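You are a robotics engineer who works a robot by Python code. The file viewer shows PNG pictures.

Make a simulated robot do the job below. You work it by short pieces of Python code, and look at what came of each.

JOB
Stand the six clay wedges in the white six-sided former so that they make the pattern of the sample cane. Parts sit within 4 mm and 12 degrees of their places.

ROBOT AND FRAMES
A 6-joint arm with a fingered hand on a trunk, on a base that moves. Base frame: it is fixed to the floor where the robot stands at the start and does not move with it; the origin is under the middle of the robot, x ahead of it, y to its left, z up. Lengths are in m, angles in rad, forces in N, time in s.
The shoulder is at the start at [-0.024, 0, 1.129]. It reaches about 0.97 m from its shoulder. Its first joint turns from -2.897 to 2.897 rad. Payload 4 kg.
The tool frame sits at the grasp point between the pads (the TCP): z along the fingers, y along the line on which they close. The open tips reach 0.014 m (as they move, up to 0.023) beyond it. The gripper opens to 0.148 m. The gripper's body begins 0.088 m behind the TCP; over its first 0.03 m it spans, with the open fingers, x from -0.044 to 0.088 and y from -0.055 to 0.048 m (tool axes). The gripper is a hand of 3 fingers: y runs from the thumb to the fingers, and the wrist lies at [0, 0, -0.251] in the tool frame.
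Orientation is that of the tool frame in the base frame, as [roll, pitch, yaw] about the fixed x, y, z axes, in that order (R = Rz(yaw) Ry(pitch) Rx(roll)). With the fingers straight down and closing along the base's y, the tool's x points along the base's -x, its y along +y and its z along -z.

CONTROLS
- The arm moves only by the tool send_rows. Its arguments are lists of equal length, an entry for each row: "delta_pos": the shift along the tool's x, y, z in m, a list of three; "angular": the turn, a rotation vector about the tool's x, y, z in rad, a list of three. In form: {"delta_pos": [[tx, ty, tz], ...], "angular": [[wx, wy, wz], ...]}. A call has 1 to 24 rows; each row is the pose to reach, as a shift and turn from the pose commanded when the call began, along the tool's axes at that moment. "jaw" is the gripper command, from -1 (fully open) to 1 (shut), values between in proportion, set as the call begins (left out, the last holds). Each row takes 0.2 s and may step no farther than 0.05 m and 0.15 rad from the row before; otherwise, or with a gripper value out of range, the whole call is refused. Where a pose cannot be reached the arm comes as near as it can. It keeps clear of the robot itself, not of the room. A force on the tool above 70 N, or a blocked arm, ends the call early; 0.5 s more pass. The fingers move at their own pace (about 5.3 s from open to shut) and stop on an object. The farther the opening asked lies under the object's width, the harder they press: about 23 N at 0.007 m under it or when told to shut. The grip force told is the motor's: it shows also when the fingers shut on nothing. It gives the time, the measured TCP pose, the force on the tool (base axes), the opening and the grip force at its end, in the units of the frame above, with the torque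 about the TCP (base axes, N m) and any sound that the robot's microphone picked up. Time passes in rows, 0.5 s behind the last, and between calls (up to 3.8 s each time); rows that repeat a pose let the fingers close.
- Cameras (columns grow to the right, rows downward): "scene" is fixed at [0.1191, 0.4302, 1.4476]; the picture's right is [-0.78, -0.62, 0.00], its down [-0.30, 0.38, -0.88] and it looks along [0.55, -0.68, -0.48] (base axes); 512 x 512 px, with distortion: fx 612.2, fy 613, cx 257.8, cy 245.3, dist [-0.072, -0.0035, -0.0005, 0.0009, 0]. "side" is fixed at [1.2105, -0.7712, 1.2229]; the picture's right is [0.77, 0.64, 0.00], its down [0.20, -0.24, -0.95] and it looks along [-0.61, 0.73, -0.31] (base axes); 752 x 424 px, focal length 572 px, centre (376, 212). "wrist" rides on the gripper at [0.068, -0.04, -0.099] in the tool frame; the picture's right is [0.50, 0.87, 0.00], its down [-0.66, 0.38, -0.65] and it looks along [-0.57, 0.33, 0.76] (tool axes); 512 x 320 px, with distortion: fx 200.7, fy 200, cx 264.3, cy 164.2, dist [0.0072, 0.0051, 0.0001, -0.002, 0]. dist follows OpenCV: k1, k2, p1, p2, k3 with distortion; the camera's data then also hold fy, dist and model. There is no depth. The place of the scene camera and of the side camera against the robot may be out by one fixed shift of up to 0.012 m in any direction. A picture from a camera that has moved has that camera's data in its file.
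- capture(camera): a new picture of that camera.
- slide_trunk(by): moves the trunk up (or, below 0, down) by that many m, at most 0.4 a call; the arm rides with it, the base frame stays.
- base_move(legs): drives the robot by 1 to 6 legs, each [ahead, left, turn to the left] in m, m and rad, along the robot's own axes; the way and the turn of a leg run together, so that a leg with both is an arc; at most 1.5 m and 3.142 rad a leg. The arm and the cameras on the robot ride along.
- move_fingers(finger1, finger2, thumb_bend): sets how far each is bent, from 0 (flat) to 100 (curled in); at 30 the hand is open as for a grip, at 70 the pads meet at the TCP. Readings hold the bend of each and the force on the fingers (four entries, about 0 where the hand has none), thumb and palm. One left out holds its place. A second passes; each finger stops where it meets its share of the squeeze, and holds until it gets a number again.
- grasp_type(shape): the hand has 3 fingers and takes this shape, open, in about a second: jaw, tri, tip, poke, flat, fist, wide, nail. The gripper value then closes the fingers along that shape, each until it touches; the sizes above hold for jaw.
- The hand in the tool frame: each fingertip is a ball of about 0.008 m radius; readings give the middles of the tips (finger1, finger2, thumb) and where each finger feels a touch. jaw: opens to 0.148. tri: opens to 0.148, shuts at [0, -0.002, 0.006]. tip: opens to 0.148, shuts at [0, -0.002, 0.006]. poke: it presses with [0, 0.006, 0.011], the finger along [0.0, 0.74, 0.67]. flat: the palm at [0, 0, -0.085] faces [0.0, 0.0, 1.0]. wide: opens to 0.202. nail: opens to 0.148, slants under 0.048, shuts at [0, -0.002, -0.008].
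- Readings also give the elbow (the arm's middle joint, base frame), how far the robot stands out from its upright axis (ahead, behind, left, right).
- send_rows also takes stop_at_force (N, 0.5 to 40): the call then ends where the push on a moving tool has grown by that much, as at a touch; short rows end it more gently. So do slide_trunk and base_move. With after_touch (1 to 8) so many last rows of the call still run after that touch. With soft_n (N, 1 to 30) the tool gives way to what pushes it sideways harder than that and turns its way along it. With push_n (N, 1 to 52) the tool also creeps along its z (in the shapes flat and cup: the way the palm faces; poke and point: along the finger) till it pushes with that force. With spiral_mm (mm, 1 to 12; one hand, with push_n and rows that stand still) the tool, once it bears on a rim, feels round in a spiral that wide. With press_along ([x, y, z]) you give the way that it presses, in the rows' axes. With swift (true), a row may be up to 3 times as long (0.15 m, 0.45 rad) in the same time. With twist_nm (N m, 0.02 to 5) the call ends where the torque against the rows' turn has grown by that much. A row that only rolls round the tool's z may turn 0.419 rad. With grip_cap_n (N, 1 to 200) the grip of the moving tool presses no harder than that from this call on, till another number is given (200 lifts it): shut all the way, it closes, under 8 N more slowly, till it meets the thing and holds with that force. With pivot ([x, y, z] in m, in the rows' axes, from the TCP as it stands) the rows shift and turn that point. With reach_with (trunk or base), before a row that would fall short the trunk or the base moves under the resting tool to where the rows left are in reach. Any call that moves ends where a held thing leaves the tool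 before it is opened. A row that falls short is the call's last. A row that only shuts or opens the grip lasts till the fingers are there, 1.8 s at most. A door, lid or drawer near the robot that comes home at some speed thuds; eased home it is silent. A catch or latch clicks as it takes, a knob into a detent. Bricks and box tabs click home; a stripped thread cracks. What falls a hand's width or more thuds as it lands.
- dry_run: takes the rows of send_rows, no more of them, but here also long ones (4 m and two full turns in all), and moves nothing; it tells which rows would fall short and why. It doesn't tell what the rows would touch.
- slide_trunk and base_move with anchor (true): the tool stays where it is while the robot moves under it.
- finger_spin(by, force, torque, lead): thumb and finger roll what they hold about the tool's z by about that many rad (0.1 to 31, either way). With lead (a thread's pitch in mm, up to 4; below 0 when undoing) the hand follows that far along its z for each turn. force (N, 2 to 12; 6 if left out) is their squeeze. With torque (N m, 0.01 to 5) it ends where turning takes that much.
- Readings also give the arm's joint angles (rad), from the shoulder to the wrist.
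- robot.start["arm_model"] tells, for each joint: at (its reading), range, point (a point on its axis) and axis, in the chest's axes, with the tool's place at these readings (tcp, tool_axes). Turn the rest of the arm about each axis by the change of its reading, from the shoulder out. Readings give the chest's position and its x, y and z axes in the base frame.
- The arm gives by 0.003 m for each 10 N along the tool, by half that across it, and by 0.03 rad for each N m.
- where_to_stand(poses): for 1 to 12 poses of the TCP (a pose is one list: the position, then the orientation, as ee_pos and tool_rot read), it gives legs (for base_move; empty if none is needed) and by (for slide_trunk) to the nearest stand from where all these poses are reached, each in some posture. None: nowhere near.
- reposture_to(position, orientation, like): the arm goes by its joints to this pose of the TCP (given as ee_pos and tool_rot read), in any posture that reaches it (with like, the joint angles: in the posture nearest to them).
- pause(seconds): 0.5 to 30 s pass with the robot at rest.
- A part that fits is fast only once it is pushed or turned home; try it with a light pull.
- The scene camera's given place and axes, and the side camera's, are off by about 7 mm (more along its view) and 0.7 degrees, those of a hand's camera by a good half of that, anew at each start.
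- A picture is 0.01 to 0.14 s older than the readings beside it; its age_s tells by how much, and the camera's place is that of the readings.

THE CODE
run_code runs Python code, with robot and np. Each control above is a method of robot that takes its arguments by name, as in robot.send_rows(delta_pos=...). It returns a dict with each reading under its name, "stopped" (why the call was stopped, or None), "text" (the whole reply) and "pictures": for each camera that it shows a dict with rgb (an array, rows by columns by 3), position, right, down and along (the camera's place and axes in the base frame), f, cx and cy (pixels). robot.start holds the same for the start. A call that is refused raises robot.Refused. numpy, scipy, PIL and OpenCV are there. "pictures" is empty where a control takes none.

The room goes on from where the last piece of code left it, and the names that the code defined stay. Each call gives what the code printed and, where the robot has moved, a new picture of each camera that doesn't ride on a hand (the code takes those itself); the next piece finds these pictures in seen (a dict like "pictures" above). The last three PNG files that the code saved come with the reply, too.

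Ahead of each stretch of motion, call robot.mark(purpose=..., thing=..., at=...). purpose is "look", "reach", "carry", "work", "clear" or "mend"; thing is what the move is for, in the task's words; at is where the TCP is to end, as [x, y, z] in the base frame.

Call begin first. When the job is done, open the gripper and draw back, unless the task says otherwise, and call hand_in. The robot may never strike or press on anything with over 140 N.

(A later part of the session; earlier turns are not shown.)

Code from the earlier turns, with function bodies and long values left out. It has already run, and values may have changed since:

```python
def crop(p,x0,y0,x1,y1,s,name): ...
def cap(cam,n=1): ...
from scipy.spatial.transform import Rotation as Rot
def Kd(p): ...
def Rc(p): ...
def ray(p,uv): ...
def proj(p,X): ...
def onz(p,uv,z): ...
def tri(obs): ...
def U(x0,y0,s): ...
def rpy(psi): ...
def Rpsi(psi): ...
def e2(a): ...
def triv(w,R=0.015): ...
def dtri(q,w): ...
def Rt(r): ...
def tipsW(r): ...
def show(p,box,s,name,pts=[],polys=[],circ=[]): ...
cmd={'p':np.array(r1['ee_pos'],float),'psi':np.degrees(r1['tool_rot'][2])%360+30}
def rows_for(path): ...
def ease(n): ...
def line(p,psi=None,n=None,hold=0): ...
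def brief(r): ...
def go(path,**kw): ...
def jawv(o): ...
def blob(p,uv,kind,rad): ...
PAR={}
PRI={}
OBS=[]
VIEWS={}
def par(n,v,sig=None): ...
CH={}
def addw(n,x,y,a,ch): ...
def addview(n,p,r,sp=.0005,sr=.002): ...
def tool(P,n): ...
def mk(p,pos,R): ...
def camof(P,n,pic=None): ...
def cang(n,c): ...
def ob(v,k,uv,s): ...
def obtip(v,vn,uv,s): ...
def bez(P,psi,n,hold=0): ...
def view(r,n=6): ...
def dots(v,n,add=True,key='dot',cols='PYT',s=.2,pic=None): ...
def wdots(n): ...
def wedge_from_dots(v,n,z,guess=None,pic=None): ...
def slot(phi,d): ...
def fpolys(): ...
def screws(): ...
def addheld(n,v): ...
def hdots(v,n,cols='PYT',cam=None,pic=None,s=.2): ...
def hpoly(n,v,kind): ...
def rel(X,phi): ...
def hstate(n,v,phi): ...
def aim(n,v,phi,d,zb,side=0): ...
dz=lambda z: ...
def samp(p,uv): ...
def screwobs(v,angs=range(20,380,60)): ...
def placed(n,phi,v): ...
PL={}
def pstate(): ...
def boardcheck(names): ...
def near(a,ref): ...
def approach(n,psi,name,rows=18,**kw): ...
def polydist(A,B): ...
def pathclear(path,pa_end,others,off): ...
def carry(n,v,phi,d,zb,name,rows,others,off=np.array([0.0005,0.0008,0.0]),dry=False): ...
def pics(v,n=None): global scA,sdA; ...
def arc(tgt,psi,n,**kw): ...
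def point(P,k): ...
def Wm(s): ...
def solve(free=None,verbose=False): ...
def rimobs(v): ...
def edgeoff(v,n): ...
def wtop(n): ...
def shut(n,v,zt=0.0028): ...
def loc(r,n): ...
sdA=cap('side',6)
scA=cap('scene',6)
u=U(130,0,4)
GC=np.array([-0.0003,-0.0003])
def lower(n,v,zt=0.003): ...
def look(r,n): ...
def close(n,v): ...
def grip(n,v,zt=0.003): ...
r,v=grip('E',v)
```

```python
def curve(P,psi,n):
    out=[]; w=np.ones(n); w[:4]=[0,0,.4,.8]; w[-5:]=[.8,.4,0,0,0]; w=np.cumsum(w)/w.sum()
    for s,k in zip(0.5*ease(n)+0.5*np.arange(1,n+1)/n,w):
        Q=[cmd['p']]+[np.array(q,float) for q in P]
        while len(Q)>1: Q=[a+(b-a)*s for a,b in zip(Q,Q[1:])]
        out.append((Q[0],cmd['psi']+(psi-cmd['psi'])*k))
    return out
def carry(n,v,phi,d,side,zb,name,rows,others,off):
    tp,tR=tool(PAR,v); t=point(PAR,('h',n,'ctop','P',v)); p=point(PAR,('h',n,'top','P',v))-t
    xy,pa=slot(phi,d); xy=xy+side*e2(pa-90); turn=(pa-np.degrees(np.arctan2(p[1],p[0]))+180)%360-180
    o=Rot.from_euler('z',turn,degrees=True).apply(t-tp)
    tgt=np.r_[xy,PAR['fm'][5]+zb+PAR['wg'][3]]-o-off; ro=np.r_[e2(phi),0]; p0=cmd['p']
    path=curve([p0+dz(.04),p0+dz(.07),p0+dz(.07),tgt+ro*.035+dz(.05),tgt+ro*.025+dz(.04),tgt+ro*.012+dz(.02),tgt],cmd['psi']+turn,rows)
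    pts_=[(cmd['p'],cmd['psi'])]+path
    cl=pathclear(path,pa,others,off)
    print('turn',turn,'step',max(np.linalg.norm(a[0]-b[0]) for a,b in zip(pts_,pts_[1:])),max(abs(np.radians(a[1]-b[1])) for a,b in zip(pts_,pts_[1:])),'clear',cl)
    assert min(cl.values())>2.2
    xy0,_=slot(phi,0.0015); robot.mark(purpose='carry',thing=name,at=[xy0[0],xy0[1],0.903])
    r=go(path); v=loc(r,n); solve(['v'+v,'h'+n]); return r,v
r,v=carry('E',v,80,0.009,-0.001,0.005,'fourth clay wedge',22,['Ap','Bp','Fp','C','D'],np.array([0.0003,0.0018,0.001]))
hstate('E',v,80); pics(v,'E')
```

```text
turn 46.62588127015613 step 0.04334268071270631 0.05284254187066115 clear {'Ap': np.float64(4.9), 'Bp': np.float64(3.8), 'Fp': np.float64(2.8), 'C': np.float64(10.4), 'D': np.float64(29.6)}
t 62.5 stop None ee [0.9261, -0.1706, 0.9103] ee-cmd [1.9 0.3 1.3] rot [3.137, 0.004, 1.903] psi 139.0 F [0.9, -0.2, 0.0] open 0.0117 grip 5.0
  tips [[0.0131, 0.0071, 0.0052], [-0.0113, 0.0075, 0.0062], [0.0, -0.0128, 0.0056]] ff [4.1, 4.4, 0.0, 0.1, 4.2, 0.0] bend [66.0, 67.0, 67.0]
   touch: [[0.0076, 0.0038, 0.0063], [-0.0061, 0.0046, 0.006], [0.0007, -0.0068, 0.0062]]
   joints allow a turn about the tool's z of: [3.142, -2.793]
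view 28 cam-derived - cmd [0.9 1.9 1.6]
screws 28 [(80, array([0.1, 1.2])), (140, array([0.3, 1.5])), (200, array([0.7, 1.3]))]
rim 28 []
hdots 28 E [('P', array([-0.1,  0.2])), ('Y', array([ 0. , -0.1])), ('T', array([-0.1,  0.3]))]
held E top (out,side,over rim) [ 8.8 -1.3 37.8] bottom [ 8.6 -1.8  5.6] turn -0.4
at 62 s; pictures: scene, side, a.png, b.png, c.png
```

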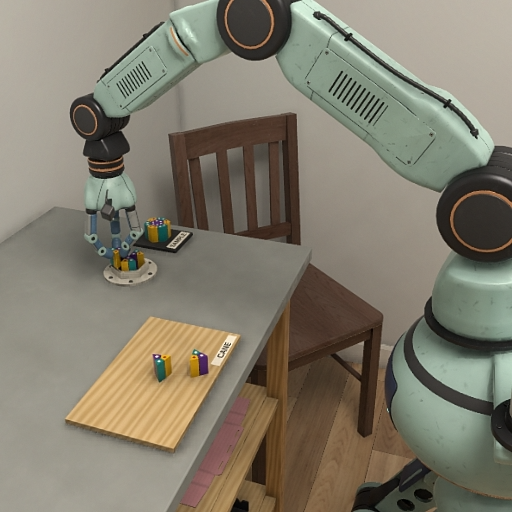

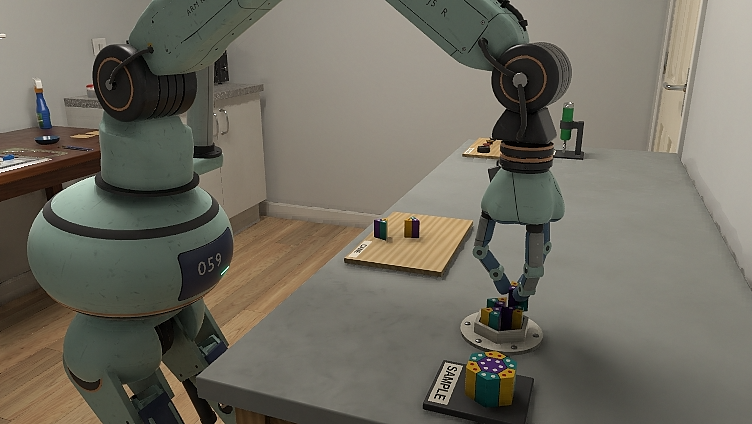

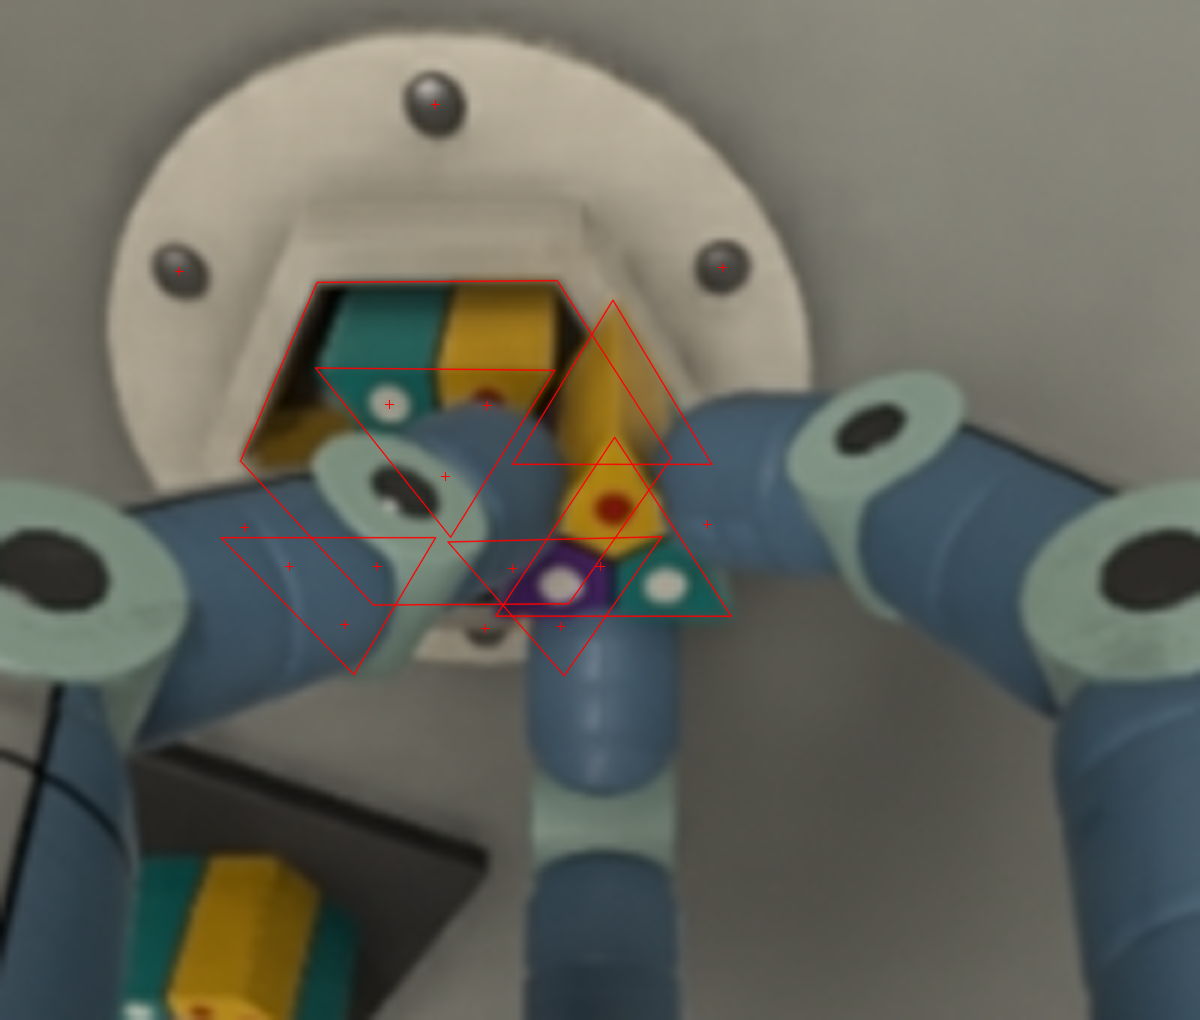

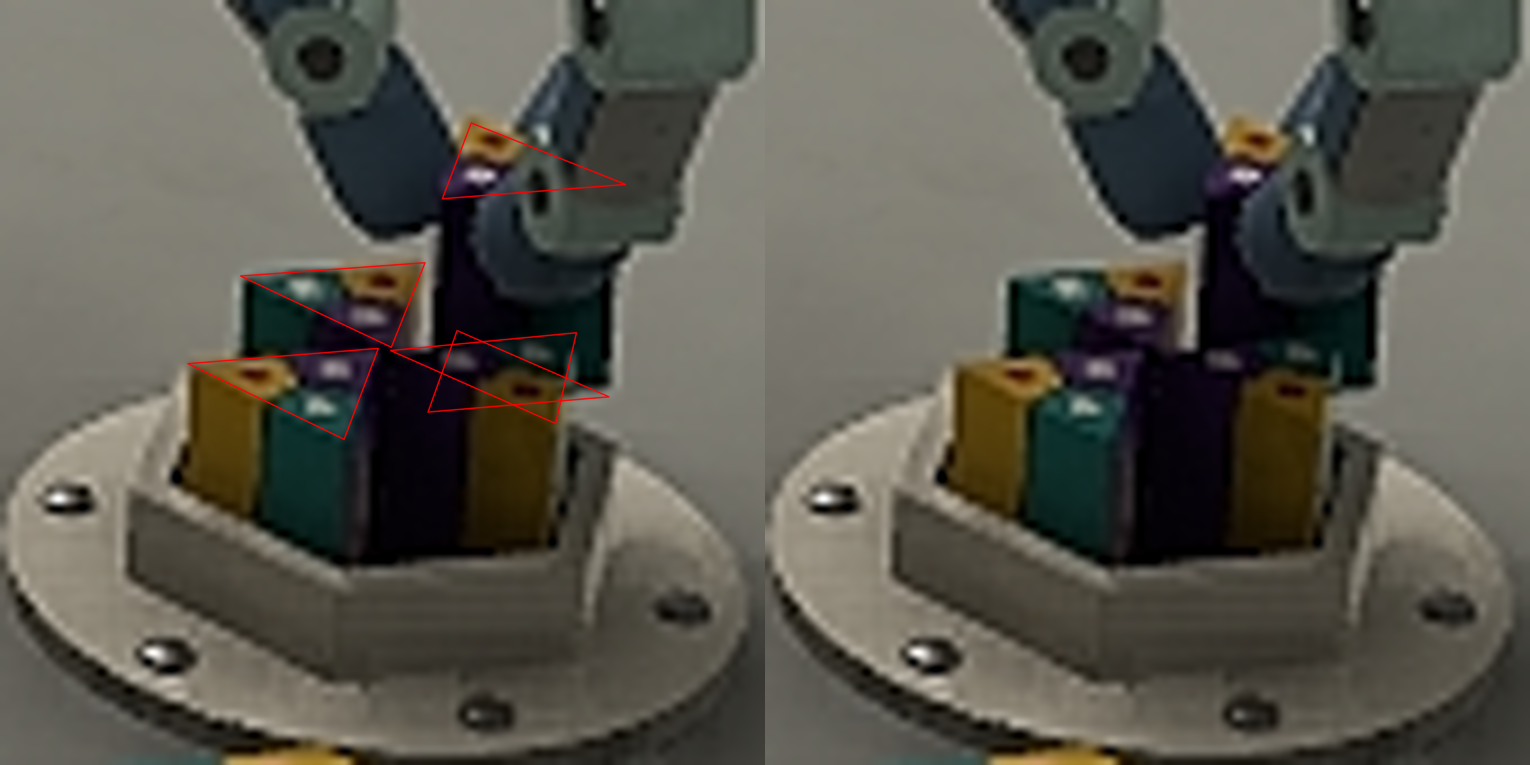

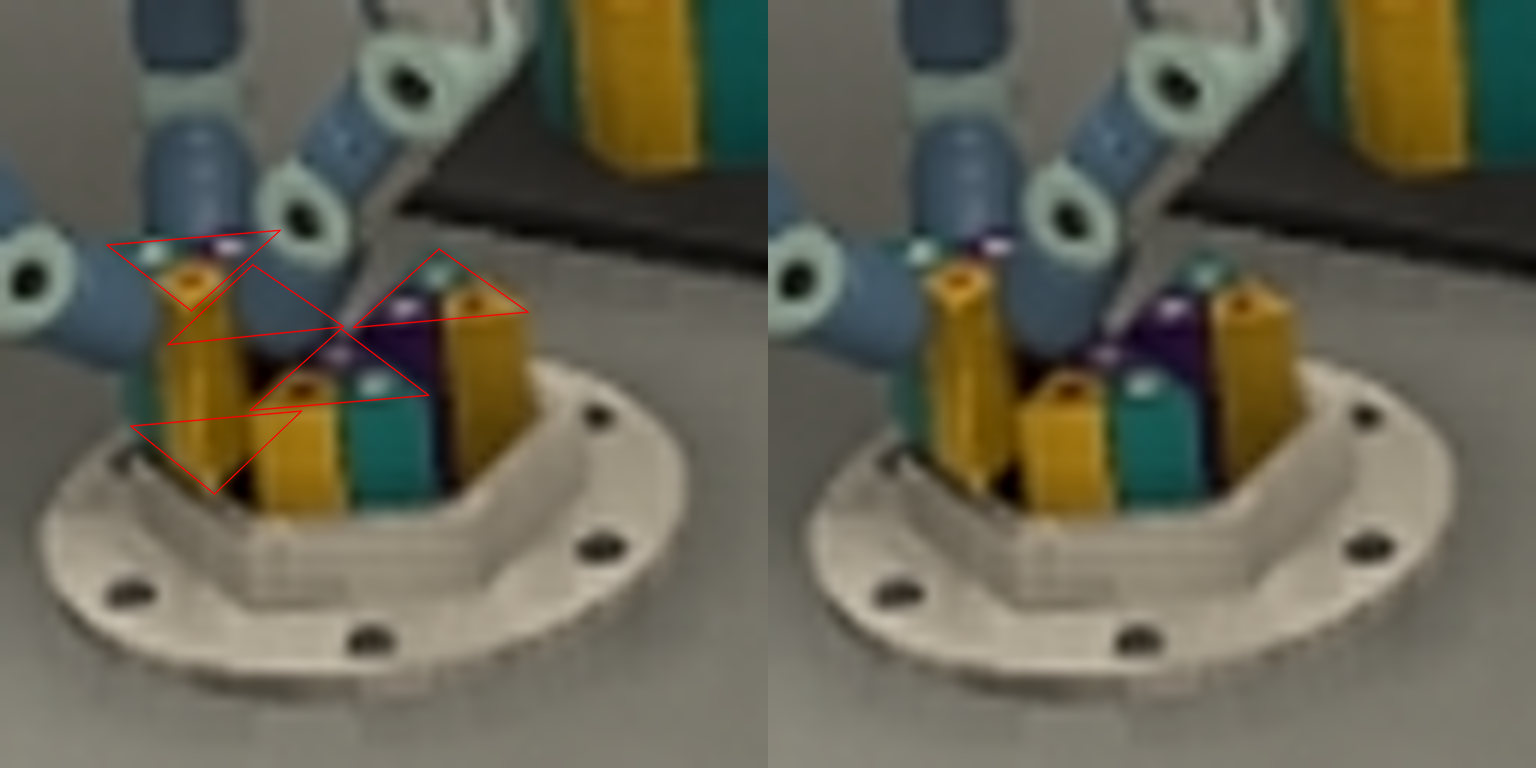

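```python
hdots(v,'E','PY','sd',sdA,.3); hdots(v,'E','PY','sc',scA,.3); ob(v,('h','E','bot','Y',v),U(165,55,6)(613,302),.7); ob('sd',('h','E','bot','T',v),U(460,268,9)(609,388),.6); dots(v,'Fp',cols='T'); dots('sc','Fp',pic=scA,cols='PT',s=.3)
solve(); pstate(); print(PAR['hE'])
p0,ps=aim('E',v,80,0.006,0.002,-0.0012); p1,_=aim('E',v,80,0.0026,0.0015,-0.0012); p2,_=aim('E',v,80,0.0014,0.0015,0.0002)
r=go([((cmd['p']+p0)/2,ps),(p0,ps),((p0+p1)/2,ps),(p1,ps),((p1+p2)/2,ps),(p2,ps)])
v=loc(r,'E'); hstate('E',v,80); pics(v,'E'); dots(v,'Fp',cols='T',add=False)
for n in PL: dots('sd',n,pic=sdA,add=False)
```

```text
hdots 28 E [('P', array([-0.2, -0.6])), ('Y', array([-0.2, -0.9]))]
hdots 28 E [('P', array([-0.1, -0.1])), ('Y', array([-0.1, -0.2]))]
28 Fp [('T', array([-0.,  0.]))]
sc Fp [('P', array([-0.1, -0.2])), ('T', array([-0.2,  0.1]))]
Ap 260 [ 1.4 -0.4 17.9] turn -0.4
Bp 20 [ 1.4 -0.3 17.8] turn 1.3
Fp 140 [ 0.2 -1.2 17.9] turn -1.0
[   0.0007    0.0008    0.0033   -0.0106   -0.0107 -150.1323]
held E top (out,side,over rim) [ 9.1 -0.9 38.5] bottom [ 8.9 -1.6  6.3] turn -0.4
held E top (out,side,over rim) [ 9.1 -0.9 38.5] bottom [ 8.9 -1.6  6.3] turn -0.4
held E top (out,side,over rim) [ 9.1 -0.9 38.5] bottom [ 8.9 -1.6  6.3] turn -0.4
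t 64.0 stop None ee [0.9216, -0.1773, 0.9044] ee-cmd [0.4 0.8 0.2] rot [3.14, -0.003, 1.913] psi 139.6 F [0.1, -0.2, 0.1] open 0.0117 grip 5.4
  tips [[0.0131, 0.0071, 0.0052], [-0.0113, 0.0075, 0.0062], [0.0, -0.0128, 0.0056]] ff [4.2, 4.3, 0.1, 0.0, 4.2, 0.0] bend [66.0, 67.0, 67.0]
   touch: [[0.0079, 0.0034, 0.0058], [-0.0056, 0.0047, 0.0059], [-0.0001, -0.0068, 0.0062]]
   joints allow a turn about the tool's z of: [3.142, -2.793]
view 29 cam-derived - cmd [-0.3  2.4  0.7]
screws 29 [(80, array([ 0.2, -0.2])), (140, array([ 0.5, -0.3])), (200, array([ 0.8, -0.3]))]
rim 29 []
hdots 29 E [('P', array([0., 0.])), ('Y', array([ 0. , -0.1])), ('T', array([-0. ,  0.1]))]
held E top (out,side,over rim) [ 1.1  1.3 33.1] bottom [1.1 0.9 0.9] turn 0.1
29 Fp [('T', array([-3.3, -1.6]))]
sd Ap [('P', array([-0. ,  0.1])), ('Y', array([0.1, 0. ])), ('T', array([-0.1,  0. ]))]
sd Bp [('P', array([0.5, 0.1])), ('Y', array([-0.2, -0. ])), ('T', array([0. , 0.1]))]
sd Fp [('P', array([-1.5, -0. ])), ('Y', array([1.2, 0.5])), ('T', array([-1.6, -0.1]))]
at 64 s; pictures: scene, side, a.png, b.png, c.png
```

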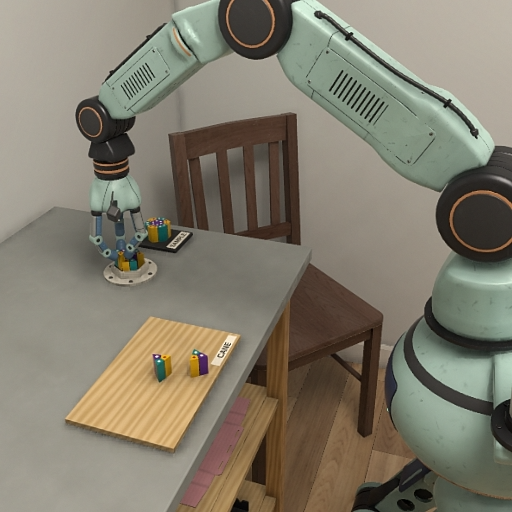

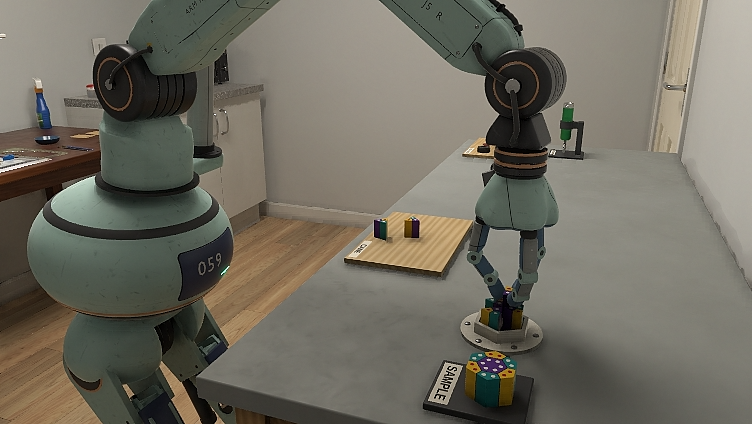

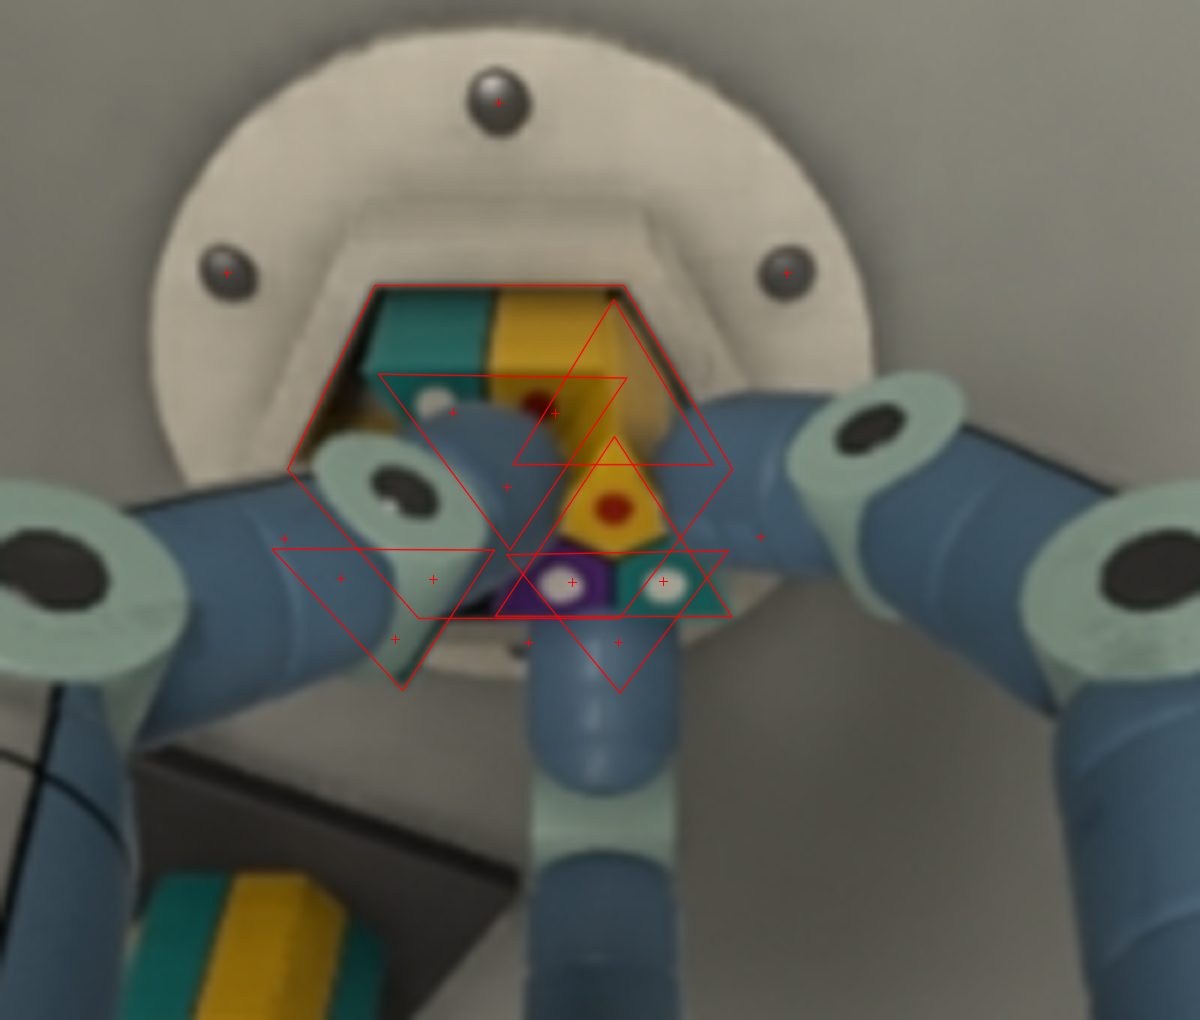

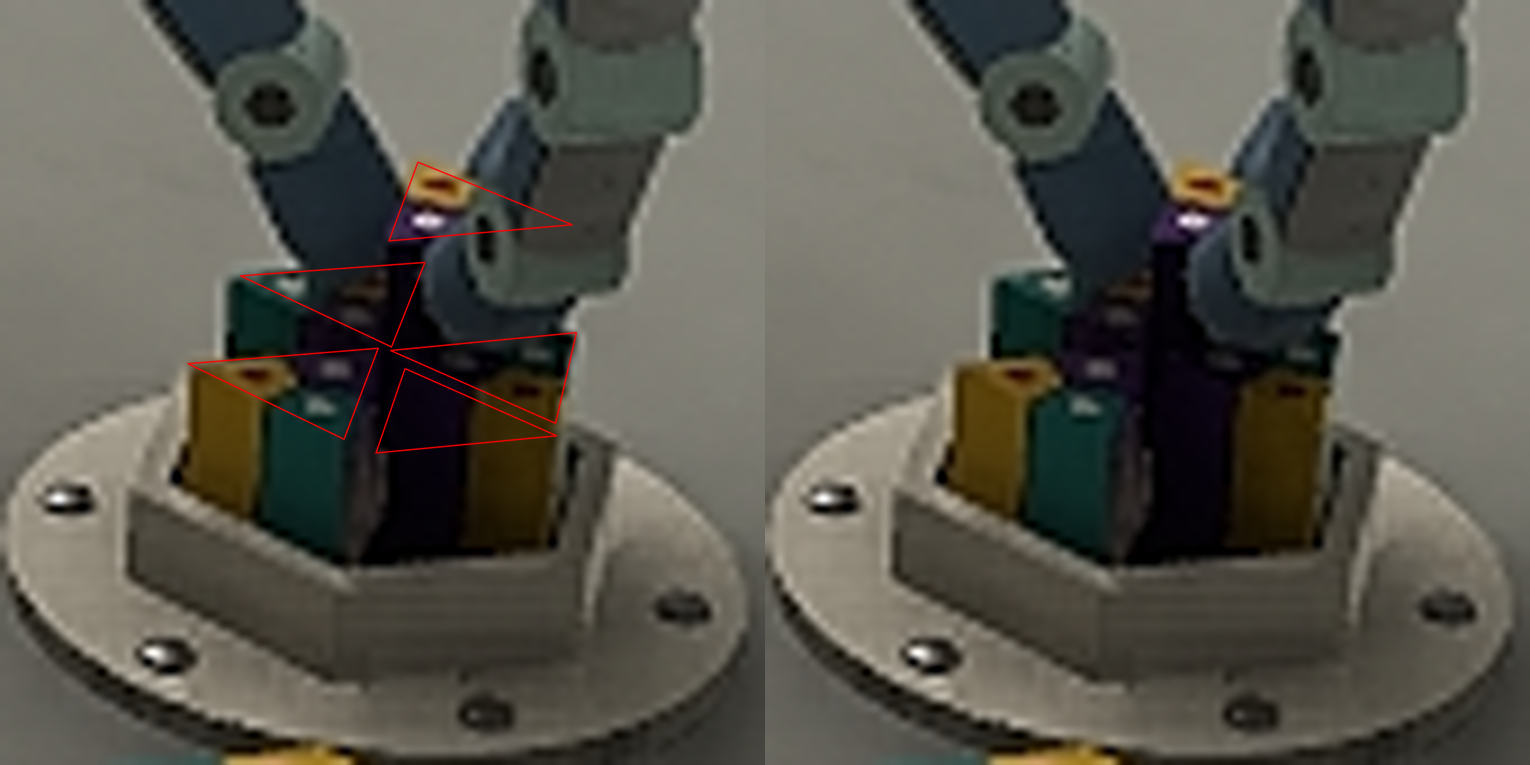

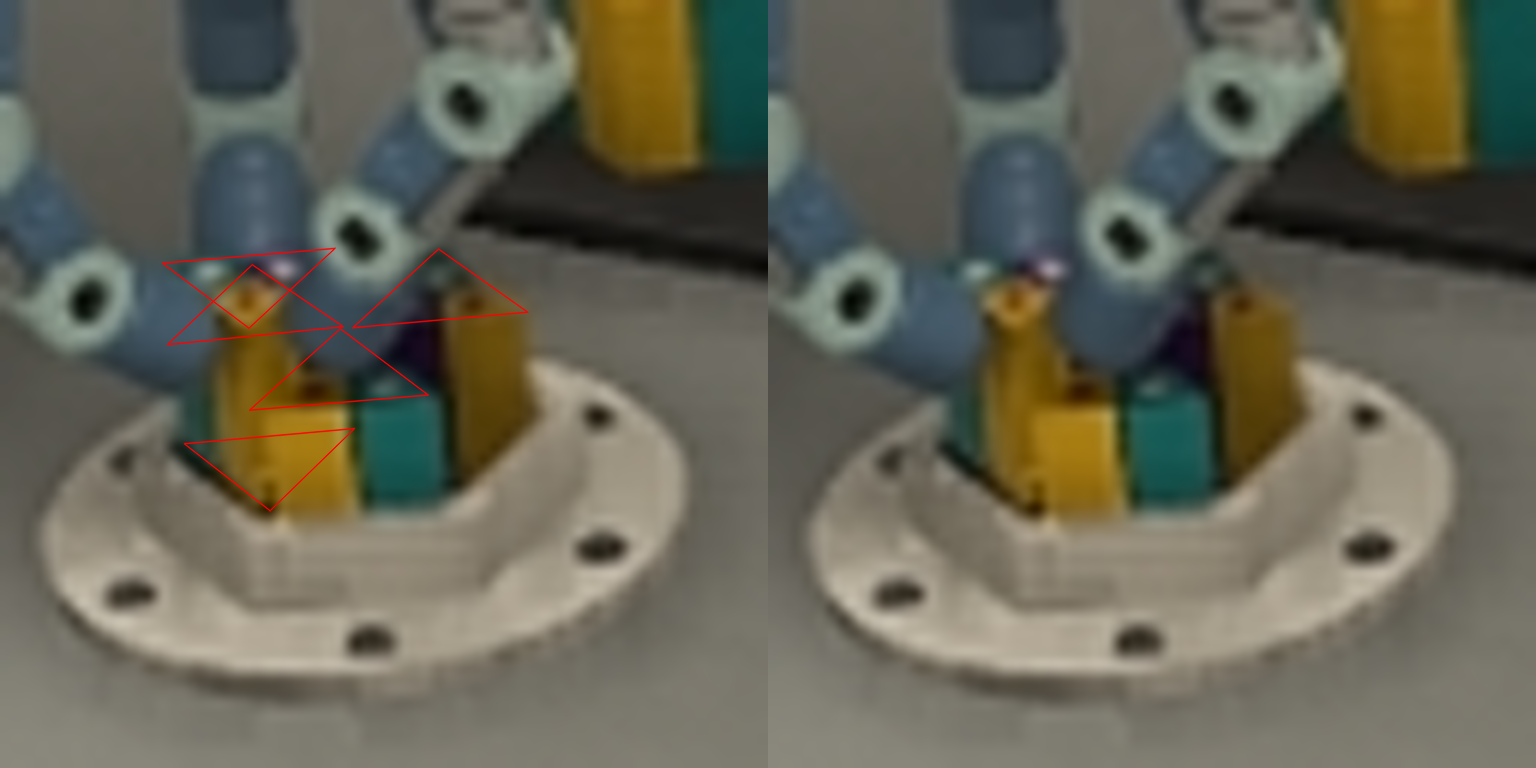

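```python
def renew(n,guess=None):
    # the wedge has moved: old sightings go to a frozen copy
    k=n+'_%d'%len(PAR); CH[k]=CH[n]; PAR['w'+k]=PAR['w'+n].copy(); PRI['w'+k]=PRI['w'+n]
    for i,o in enumerate(OBS):
        if o[1][0] in('dot','top','bot') and o[1][1]==n: OBS[i]=(o[0],(o[1][0],k,o[1][2]),o[2],o[3])
    if guess is not None: PAR['w'+n]=PAR['w'+n]+np.r_[guess,0,0]
renew('Fp',0.0021*e2(200))
dots('sd','Fp',pic=sdA,cols='PT',s=.3); dots('sc','Fp',pic=scA,cols='T',s=.3); ob(v,('dot','Fp','T'),U(165,55,6)(435,405),.4); ob(v,('dot','Fp','Y'),U(165,55,6)(538,406),.5); solve(['wFp']); pstate()
p1,ps=aim('E',v,80,0.0013,0.0005,0.0001); p2,_=aim('E',v,80,0.0013,-0.0015,0.0001)
r=go([(p1,cmd['psi']),(p2,cmd['psi'])])
v=loc(r,'E'); hstate('E',v,80); pics(v,'E')
for n in PL: dots('sd',n,pic=sdA,add=False)
```

```text
sd Fp [('P', array([0.2, 0.2])), ('T', array([0.1, 0.2]))]
sc Fp [('T', array([-0.3,  0.2]))]
Ap 260 [ 1.4 -0.4 17.9] turn -0.4
Bp 20 [ 1.4 -0.3 17.8] turn 1.3
Fp 140 [ 1.   0.5 17.8] turn -0.4
held E top (out,side,over rim) [ 1.1  1.3 33.1] bottom [1.1 0.9 0.9] turn 0.1
held E top (out,side,over rim) [ 1.1  1.3 33.1] bottom [1.1 0.9 0.9] turn 0.1
t 64.7 stop None ee [0.9222, -0.1765, 0.9021] ee-cmd [0.  1.5 0.3] rot [3.14, -0.003, 1.913] psi 139.6 F [0.2, -0.7, -0.7] open 0.0117 grip 5.0
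  tips [[0.0131, 0.0071, 0.0052], [-0.0113, 0.0075, 0.0062], [0.0, -0.0128, 0.0056]] ff [4.1, 4.3, 0.0, 0.0, 4.1, 0.0] bend [66.0, 67.0, 67.0]
   touch: [[0.0073, 0.0041, 0.0064], [-0.0055, 0.0035, 0.0056], [-0.0004, -0.0069, 0.0058]]
   joints allow a turn about the tool's z of: [3.142, -2.793]
view 30 cam-derived - cmd [-0.5  1.4  2. ]
screws 30 [(80, array([-0.3,  0.4])), (140, array([-0.1,  0.5])), (200, array([0.2, 0.4]))]
rim 30 []
hdots 30 E [('P', array([0., 0.])), ('Y', array([ 0. , -0.1])), ('T', array([-0. ,  0.1]))]
held E top (out,side,over rim) [ 1.7  0.8 30.9] bottom [ 1.7  0.4 -1.3] turn 0.1
sd Ap [('P', array([-0. ,  0.1])), ('Y', array([0.1, 0. ])), ('T', array([-0.1,  0. ]))]
sd Bp [('P', array([-0.2, -1.6])), ('Y', array([-0.4,  0. ])), ('T', array([ 0.8, -0.5]))]
sd Fp [('P', array([-0.3,  0.1])), ('Y', array([0.4, 3. ])), ('T', array([0.1, 0. ]))]
at 65 s; pictures: scene, side, a.png, b.png, c.png
```

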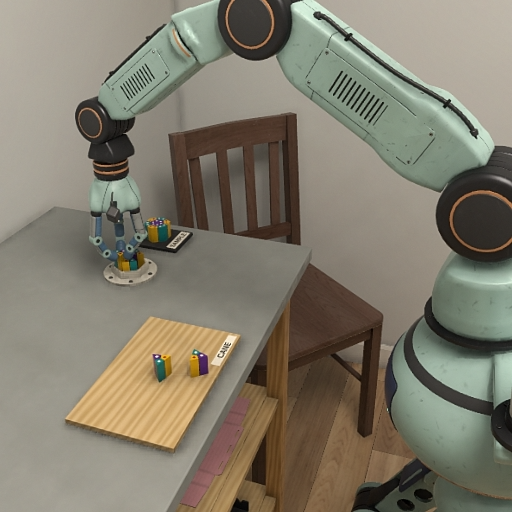

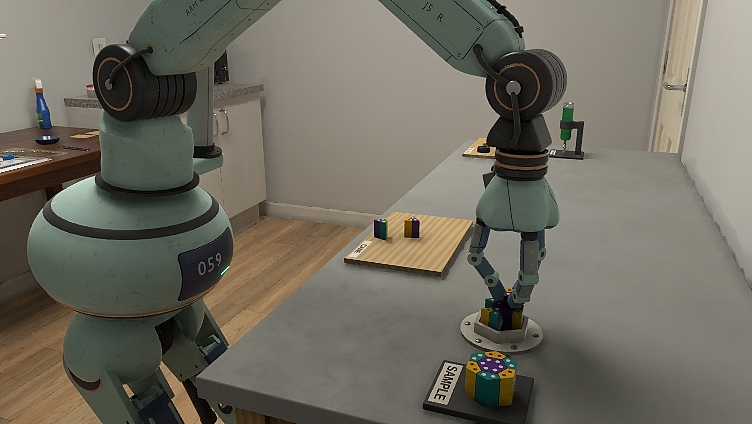

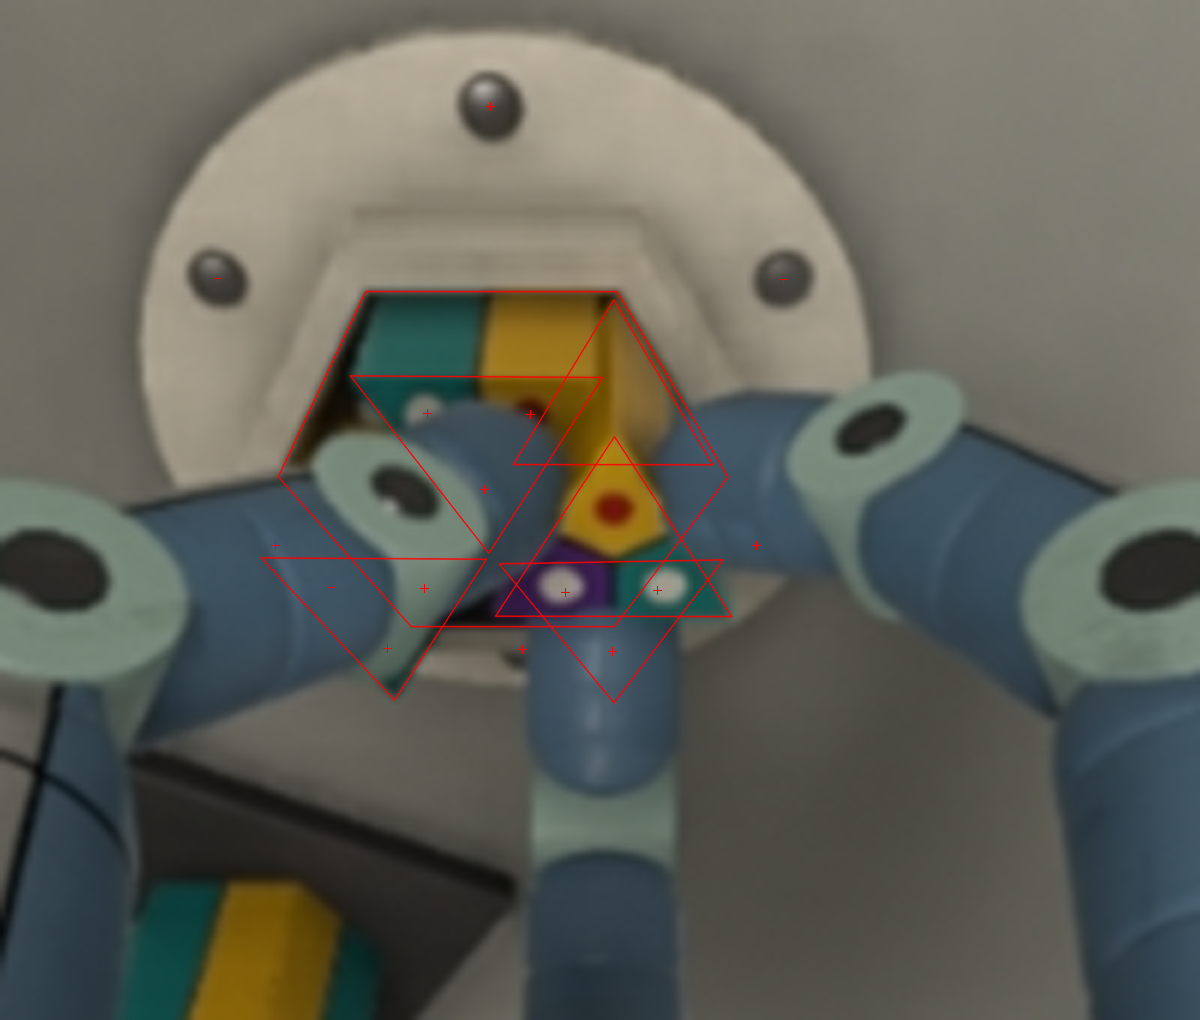

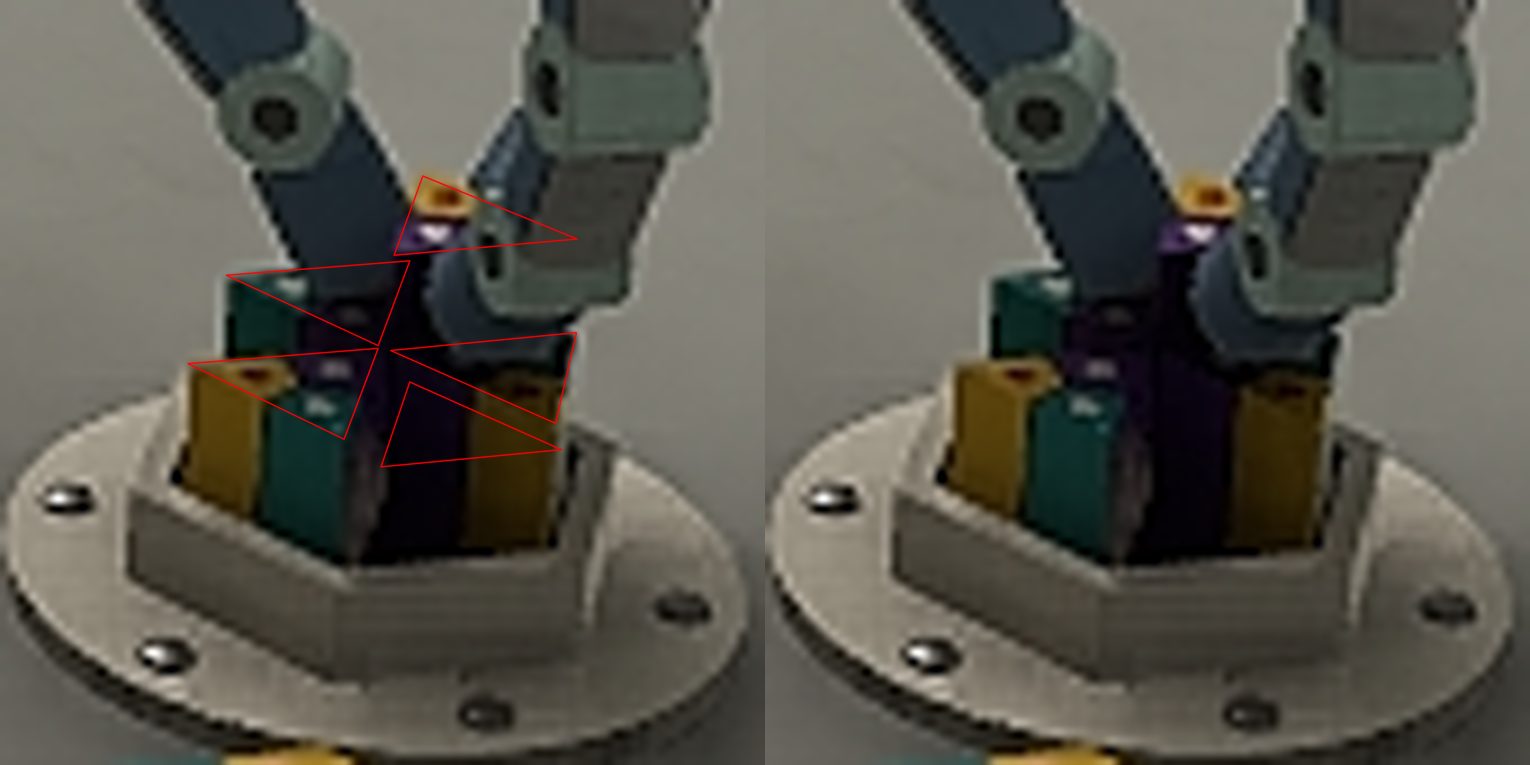

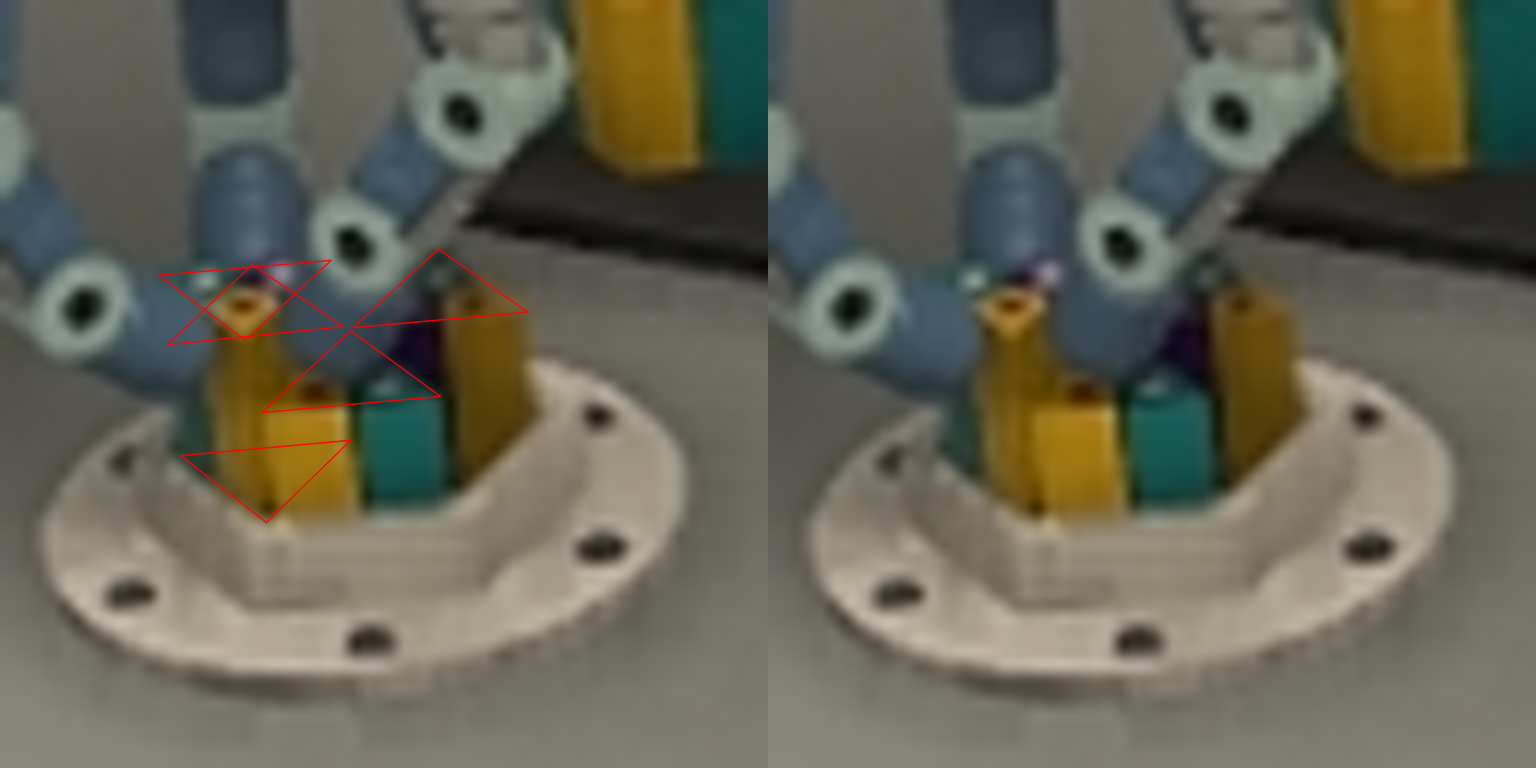

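```python
robot.mark(purpose='clear',thing='fourth clay wedge',at=(cmd['p']+dz(.03)).tolist())
r=go([(cmd['p'],cmd['psi'])],jaw=jawv(0.019))
v=loc(r,None); placed('E',80,v); solve(['wEp']); pstate(); pics(v); boardcheck('CD')
```

```text
t 65.6 stop None ee [0.9222, -0.1765, 0.9022] ee-cmd [0.  1.5 0.4] rot [3.14, -0.003, 1.913] psi 139.6 F [0.9, -0.1, 0.6] open 0.0175 grip 0.1
  tips [[0.0162, 0.0089, 0.0055], [-0.0156, 0.0085, 0.0059], [-0.0003, -0.0171, 0.006]] ff [0.0, 0.0, 0.0, 0.0, 0.0, 0.1] bend [65.0, 65.0, 65.0]
   mean force: [-0.31, -0.26, 0.18]
   joints allow a turn about the tool's z of: [3.142, -2.793]
view 31 cam-derived - cmd [-0.5  1.5  2.1]
screws 31 [(80, array([-0.4,  0.4])), (140, array([-0.1,  0.4])), (200, array([0.1, 0.4]))]
rim 31 []
31 Ep [('P', array([-4.7,  2.4])), ('Y', array([-5.6,  2.5])), ('T', array([-5. ,  2.2]))]
Ap 260 [ 1.4 -0.4 17.9] turn -0.4
Bp 20 [ 1.4 -0.3 17.8] turn 1.3
Fp 140 [ 1.   0.5 17.8] turn -0.4
Ep 80 [-2.1  0.1 18. ] turn 1.6
sc C [('P', array([-0.,  0.])), ('Y', array([-0. ,  0.1])), ('T', array([0., 0.]))]
sc D [('P', array([-0., -0.])), ('Y', array([0., 0.])), ('T', array([0., 0.]))]
at 66 s; pictures: scene, side, a.png, b.png, c.png
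```

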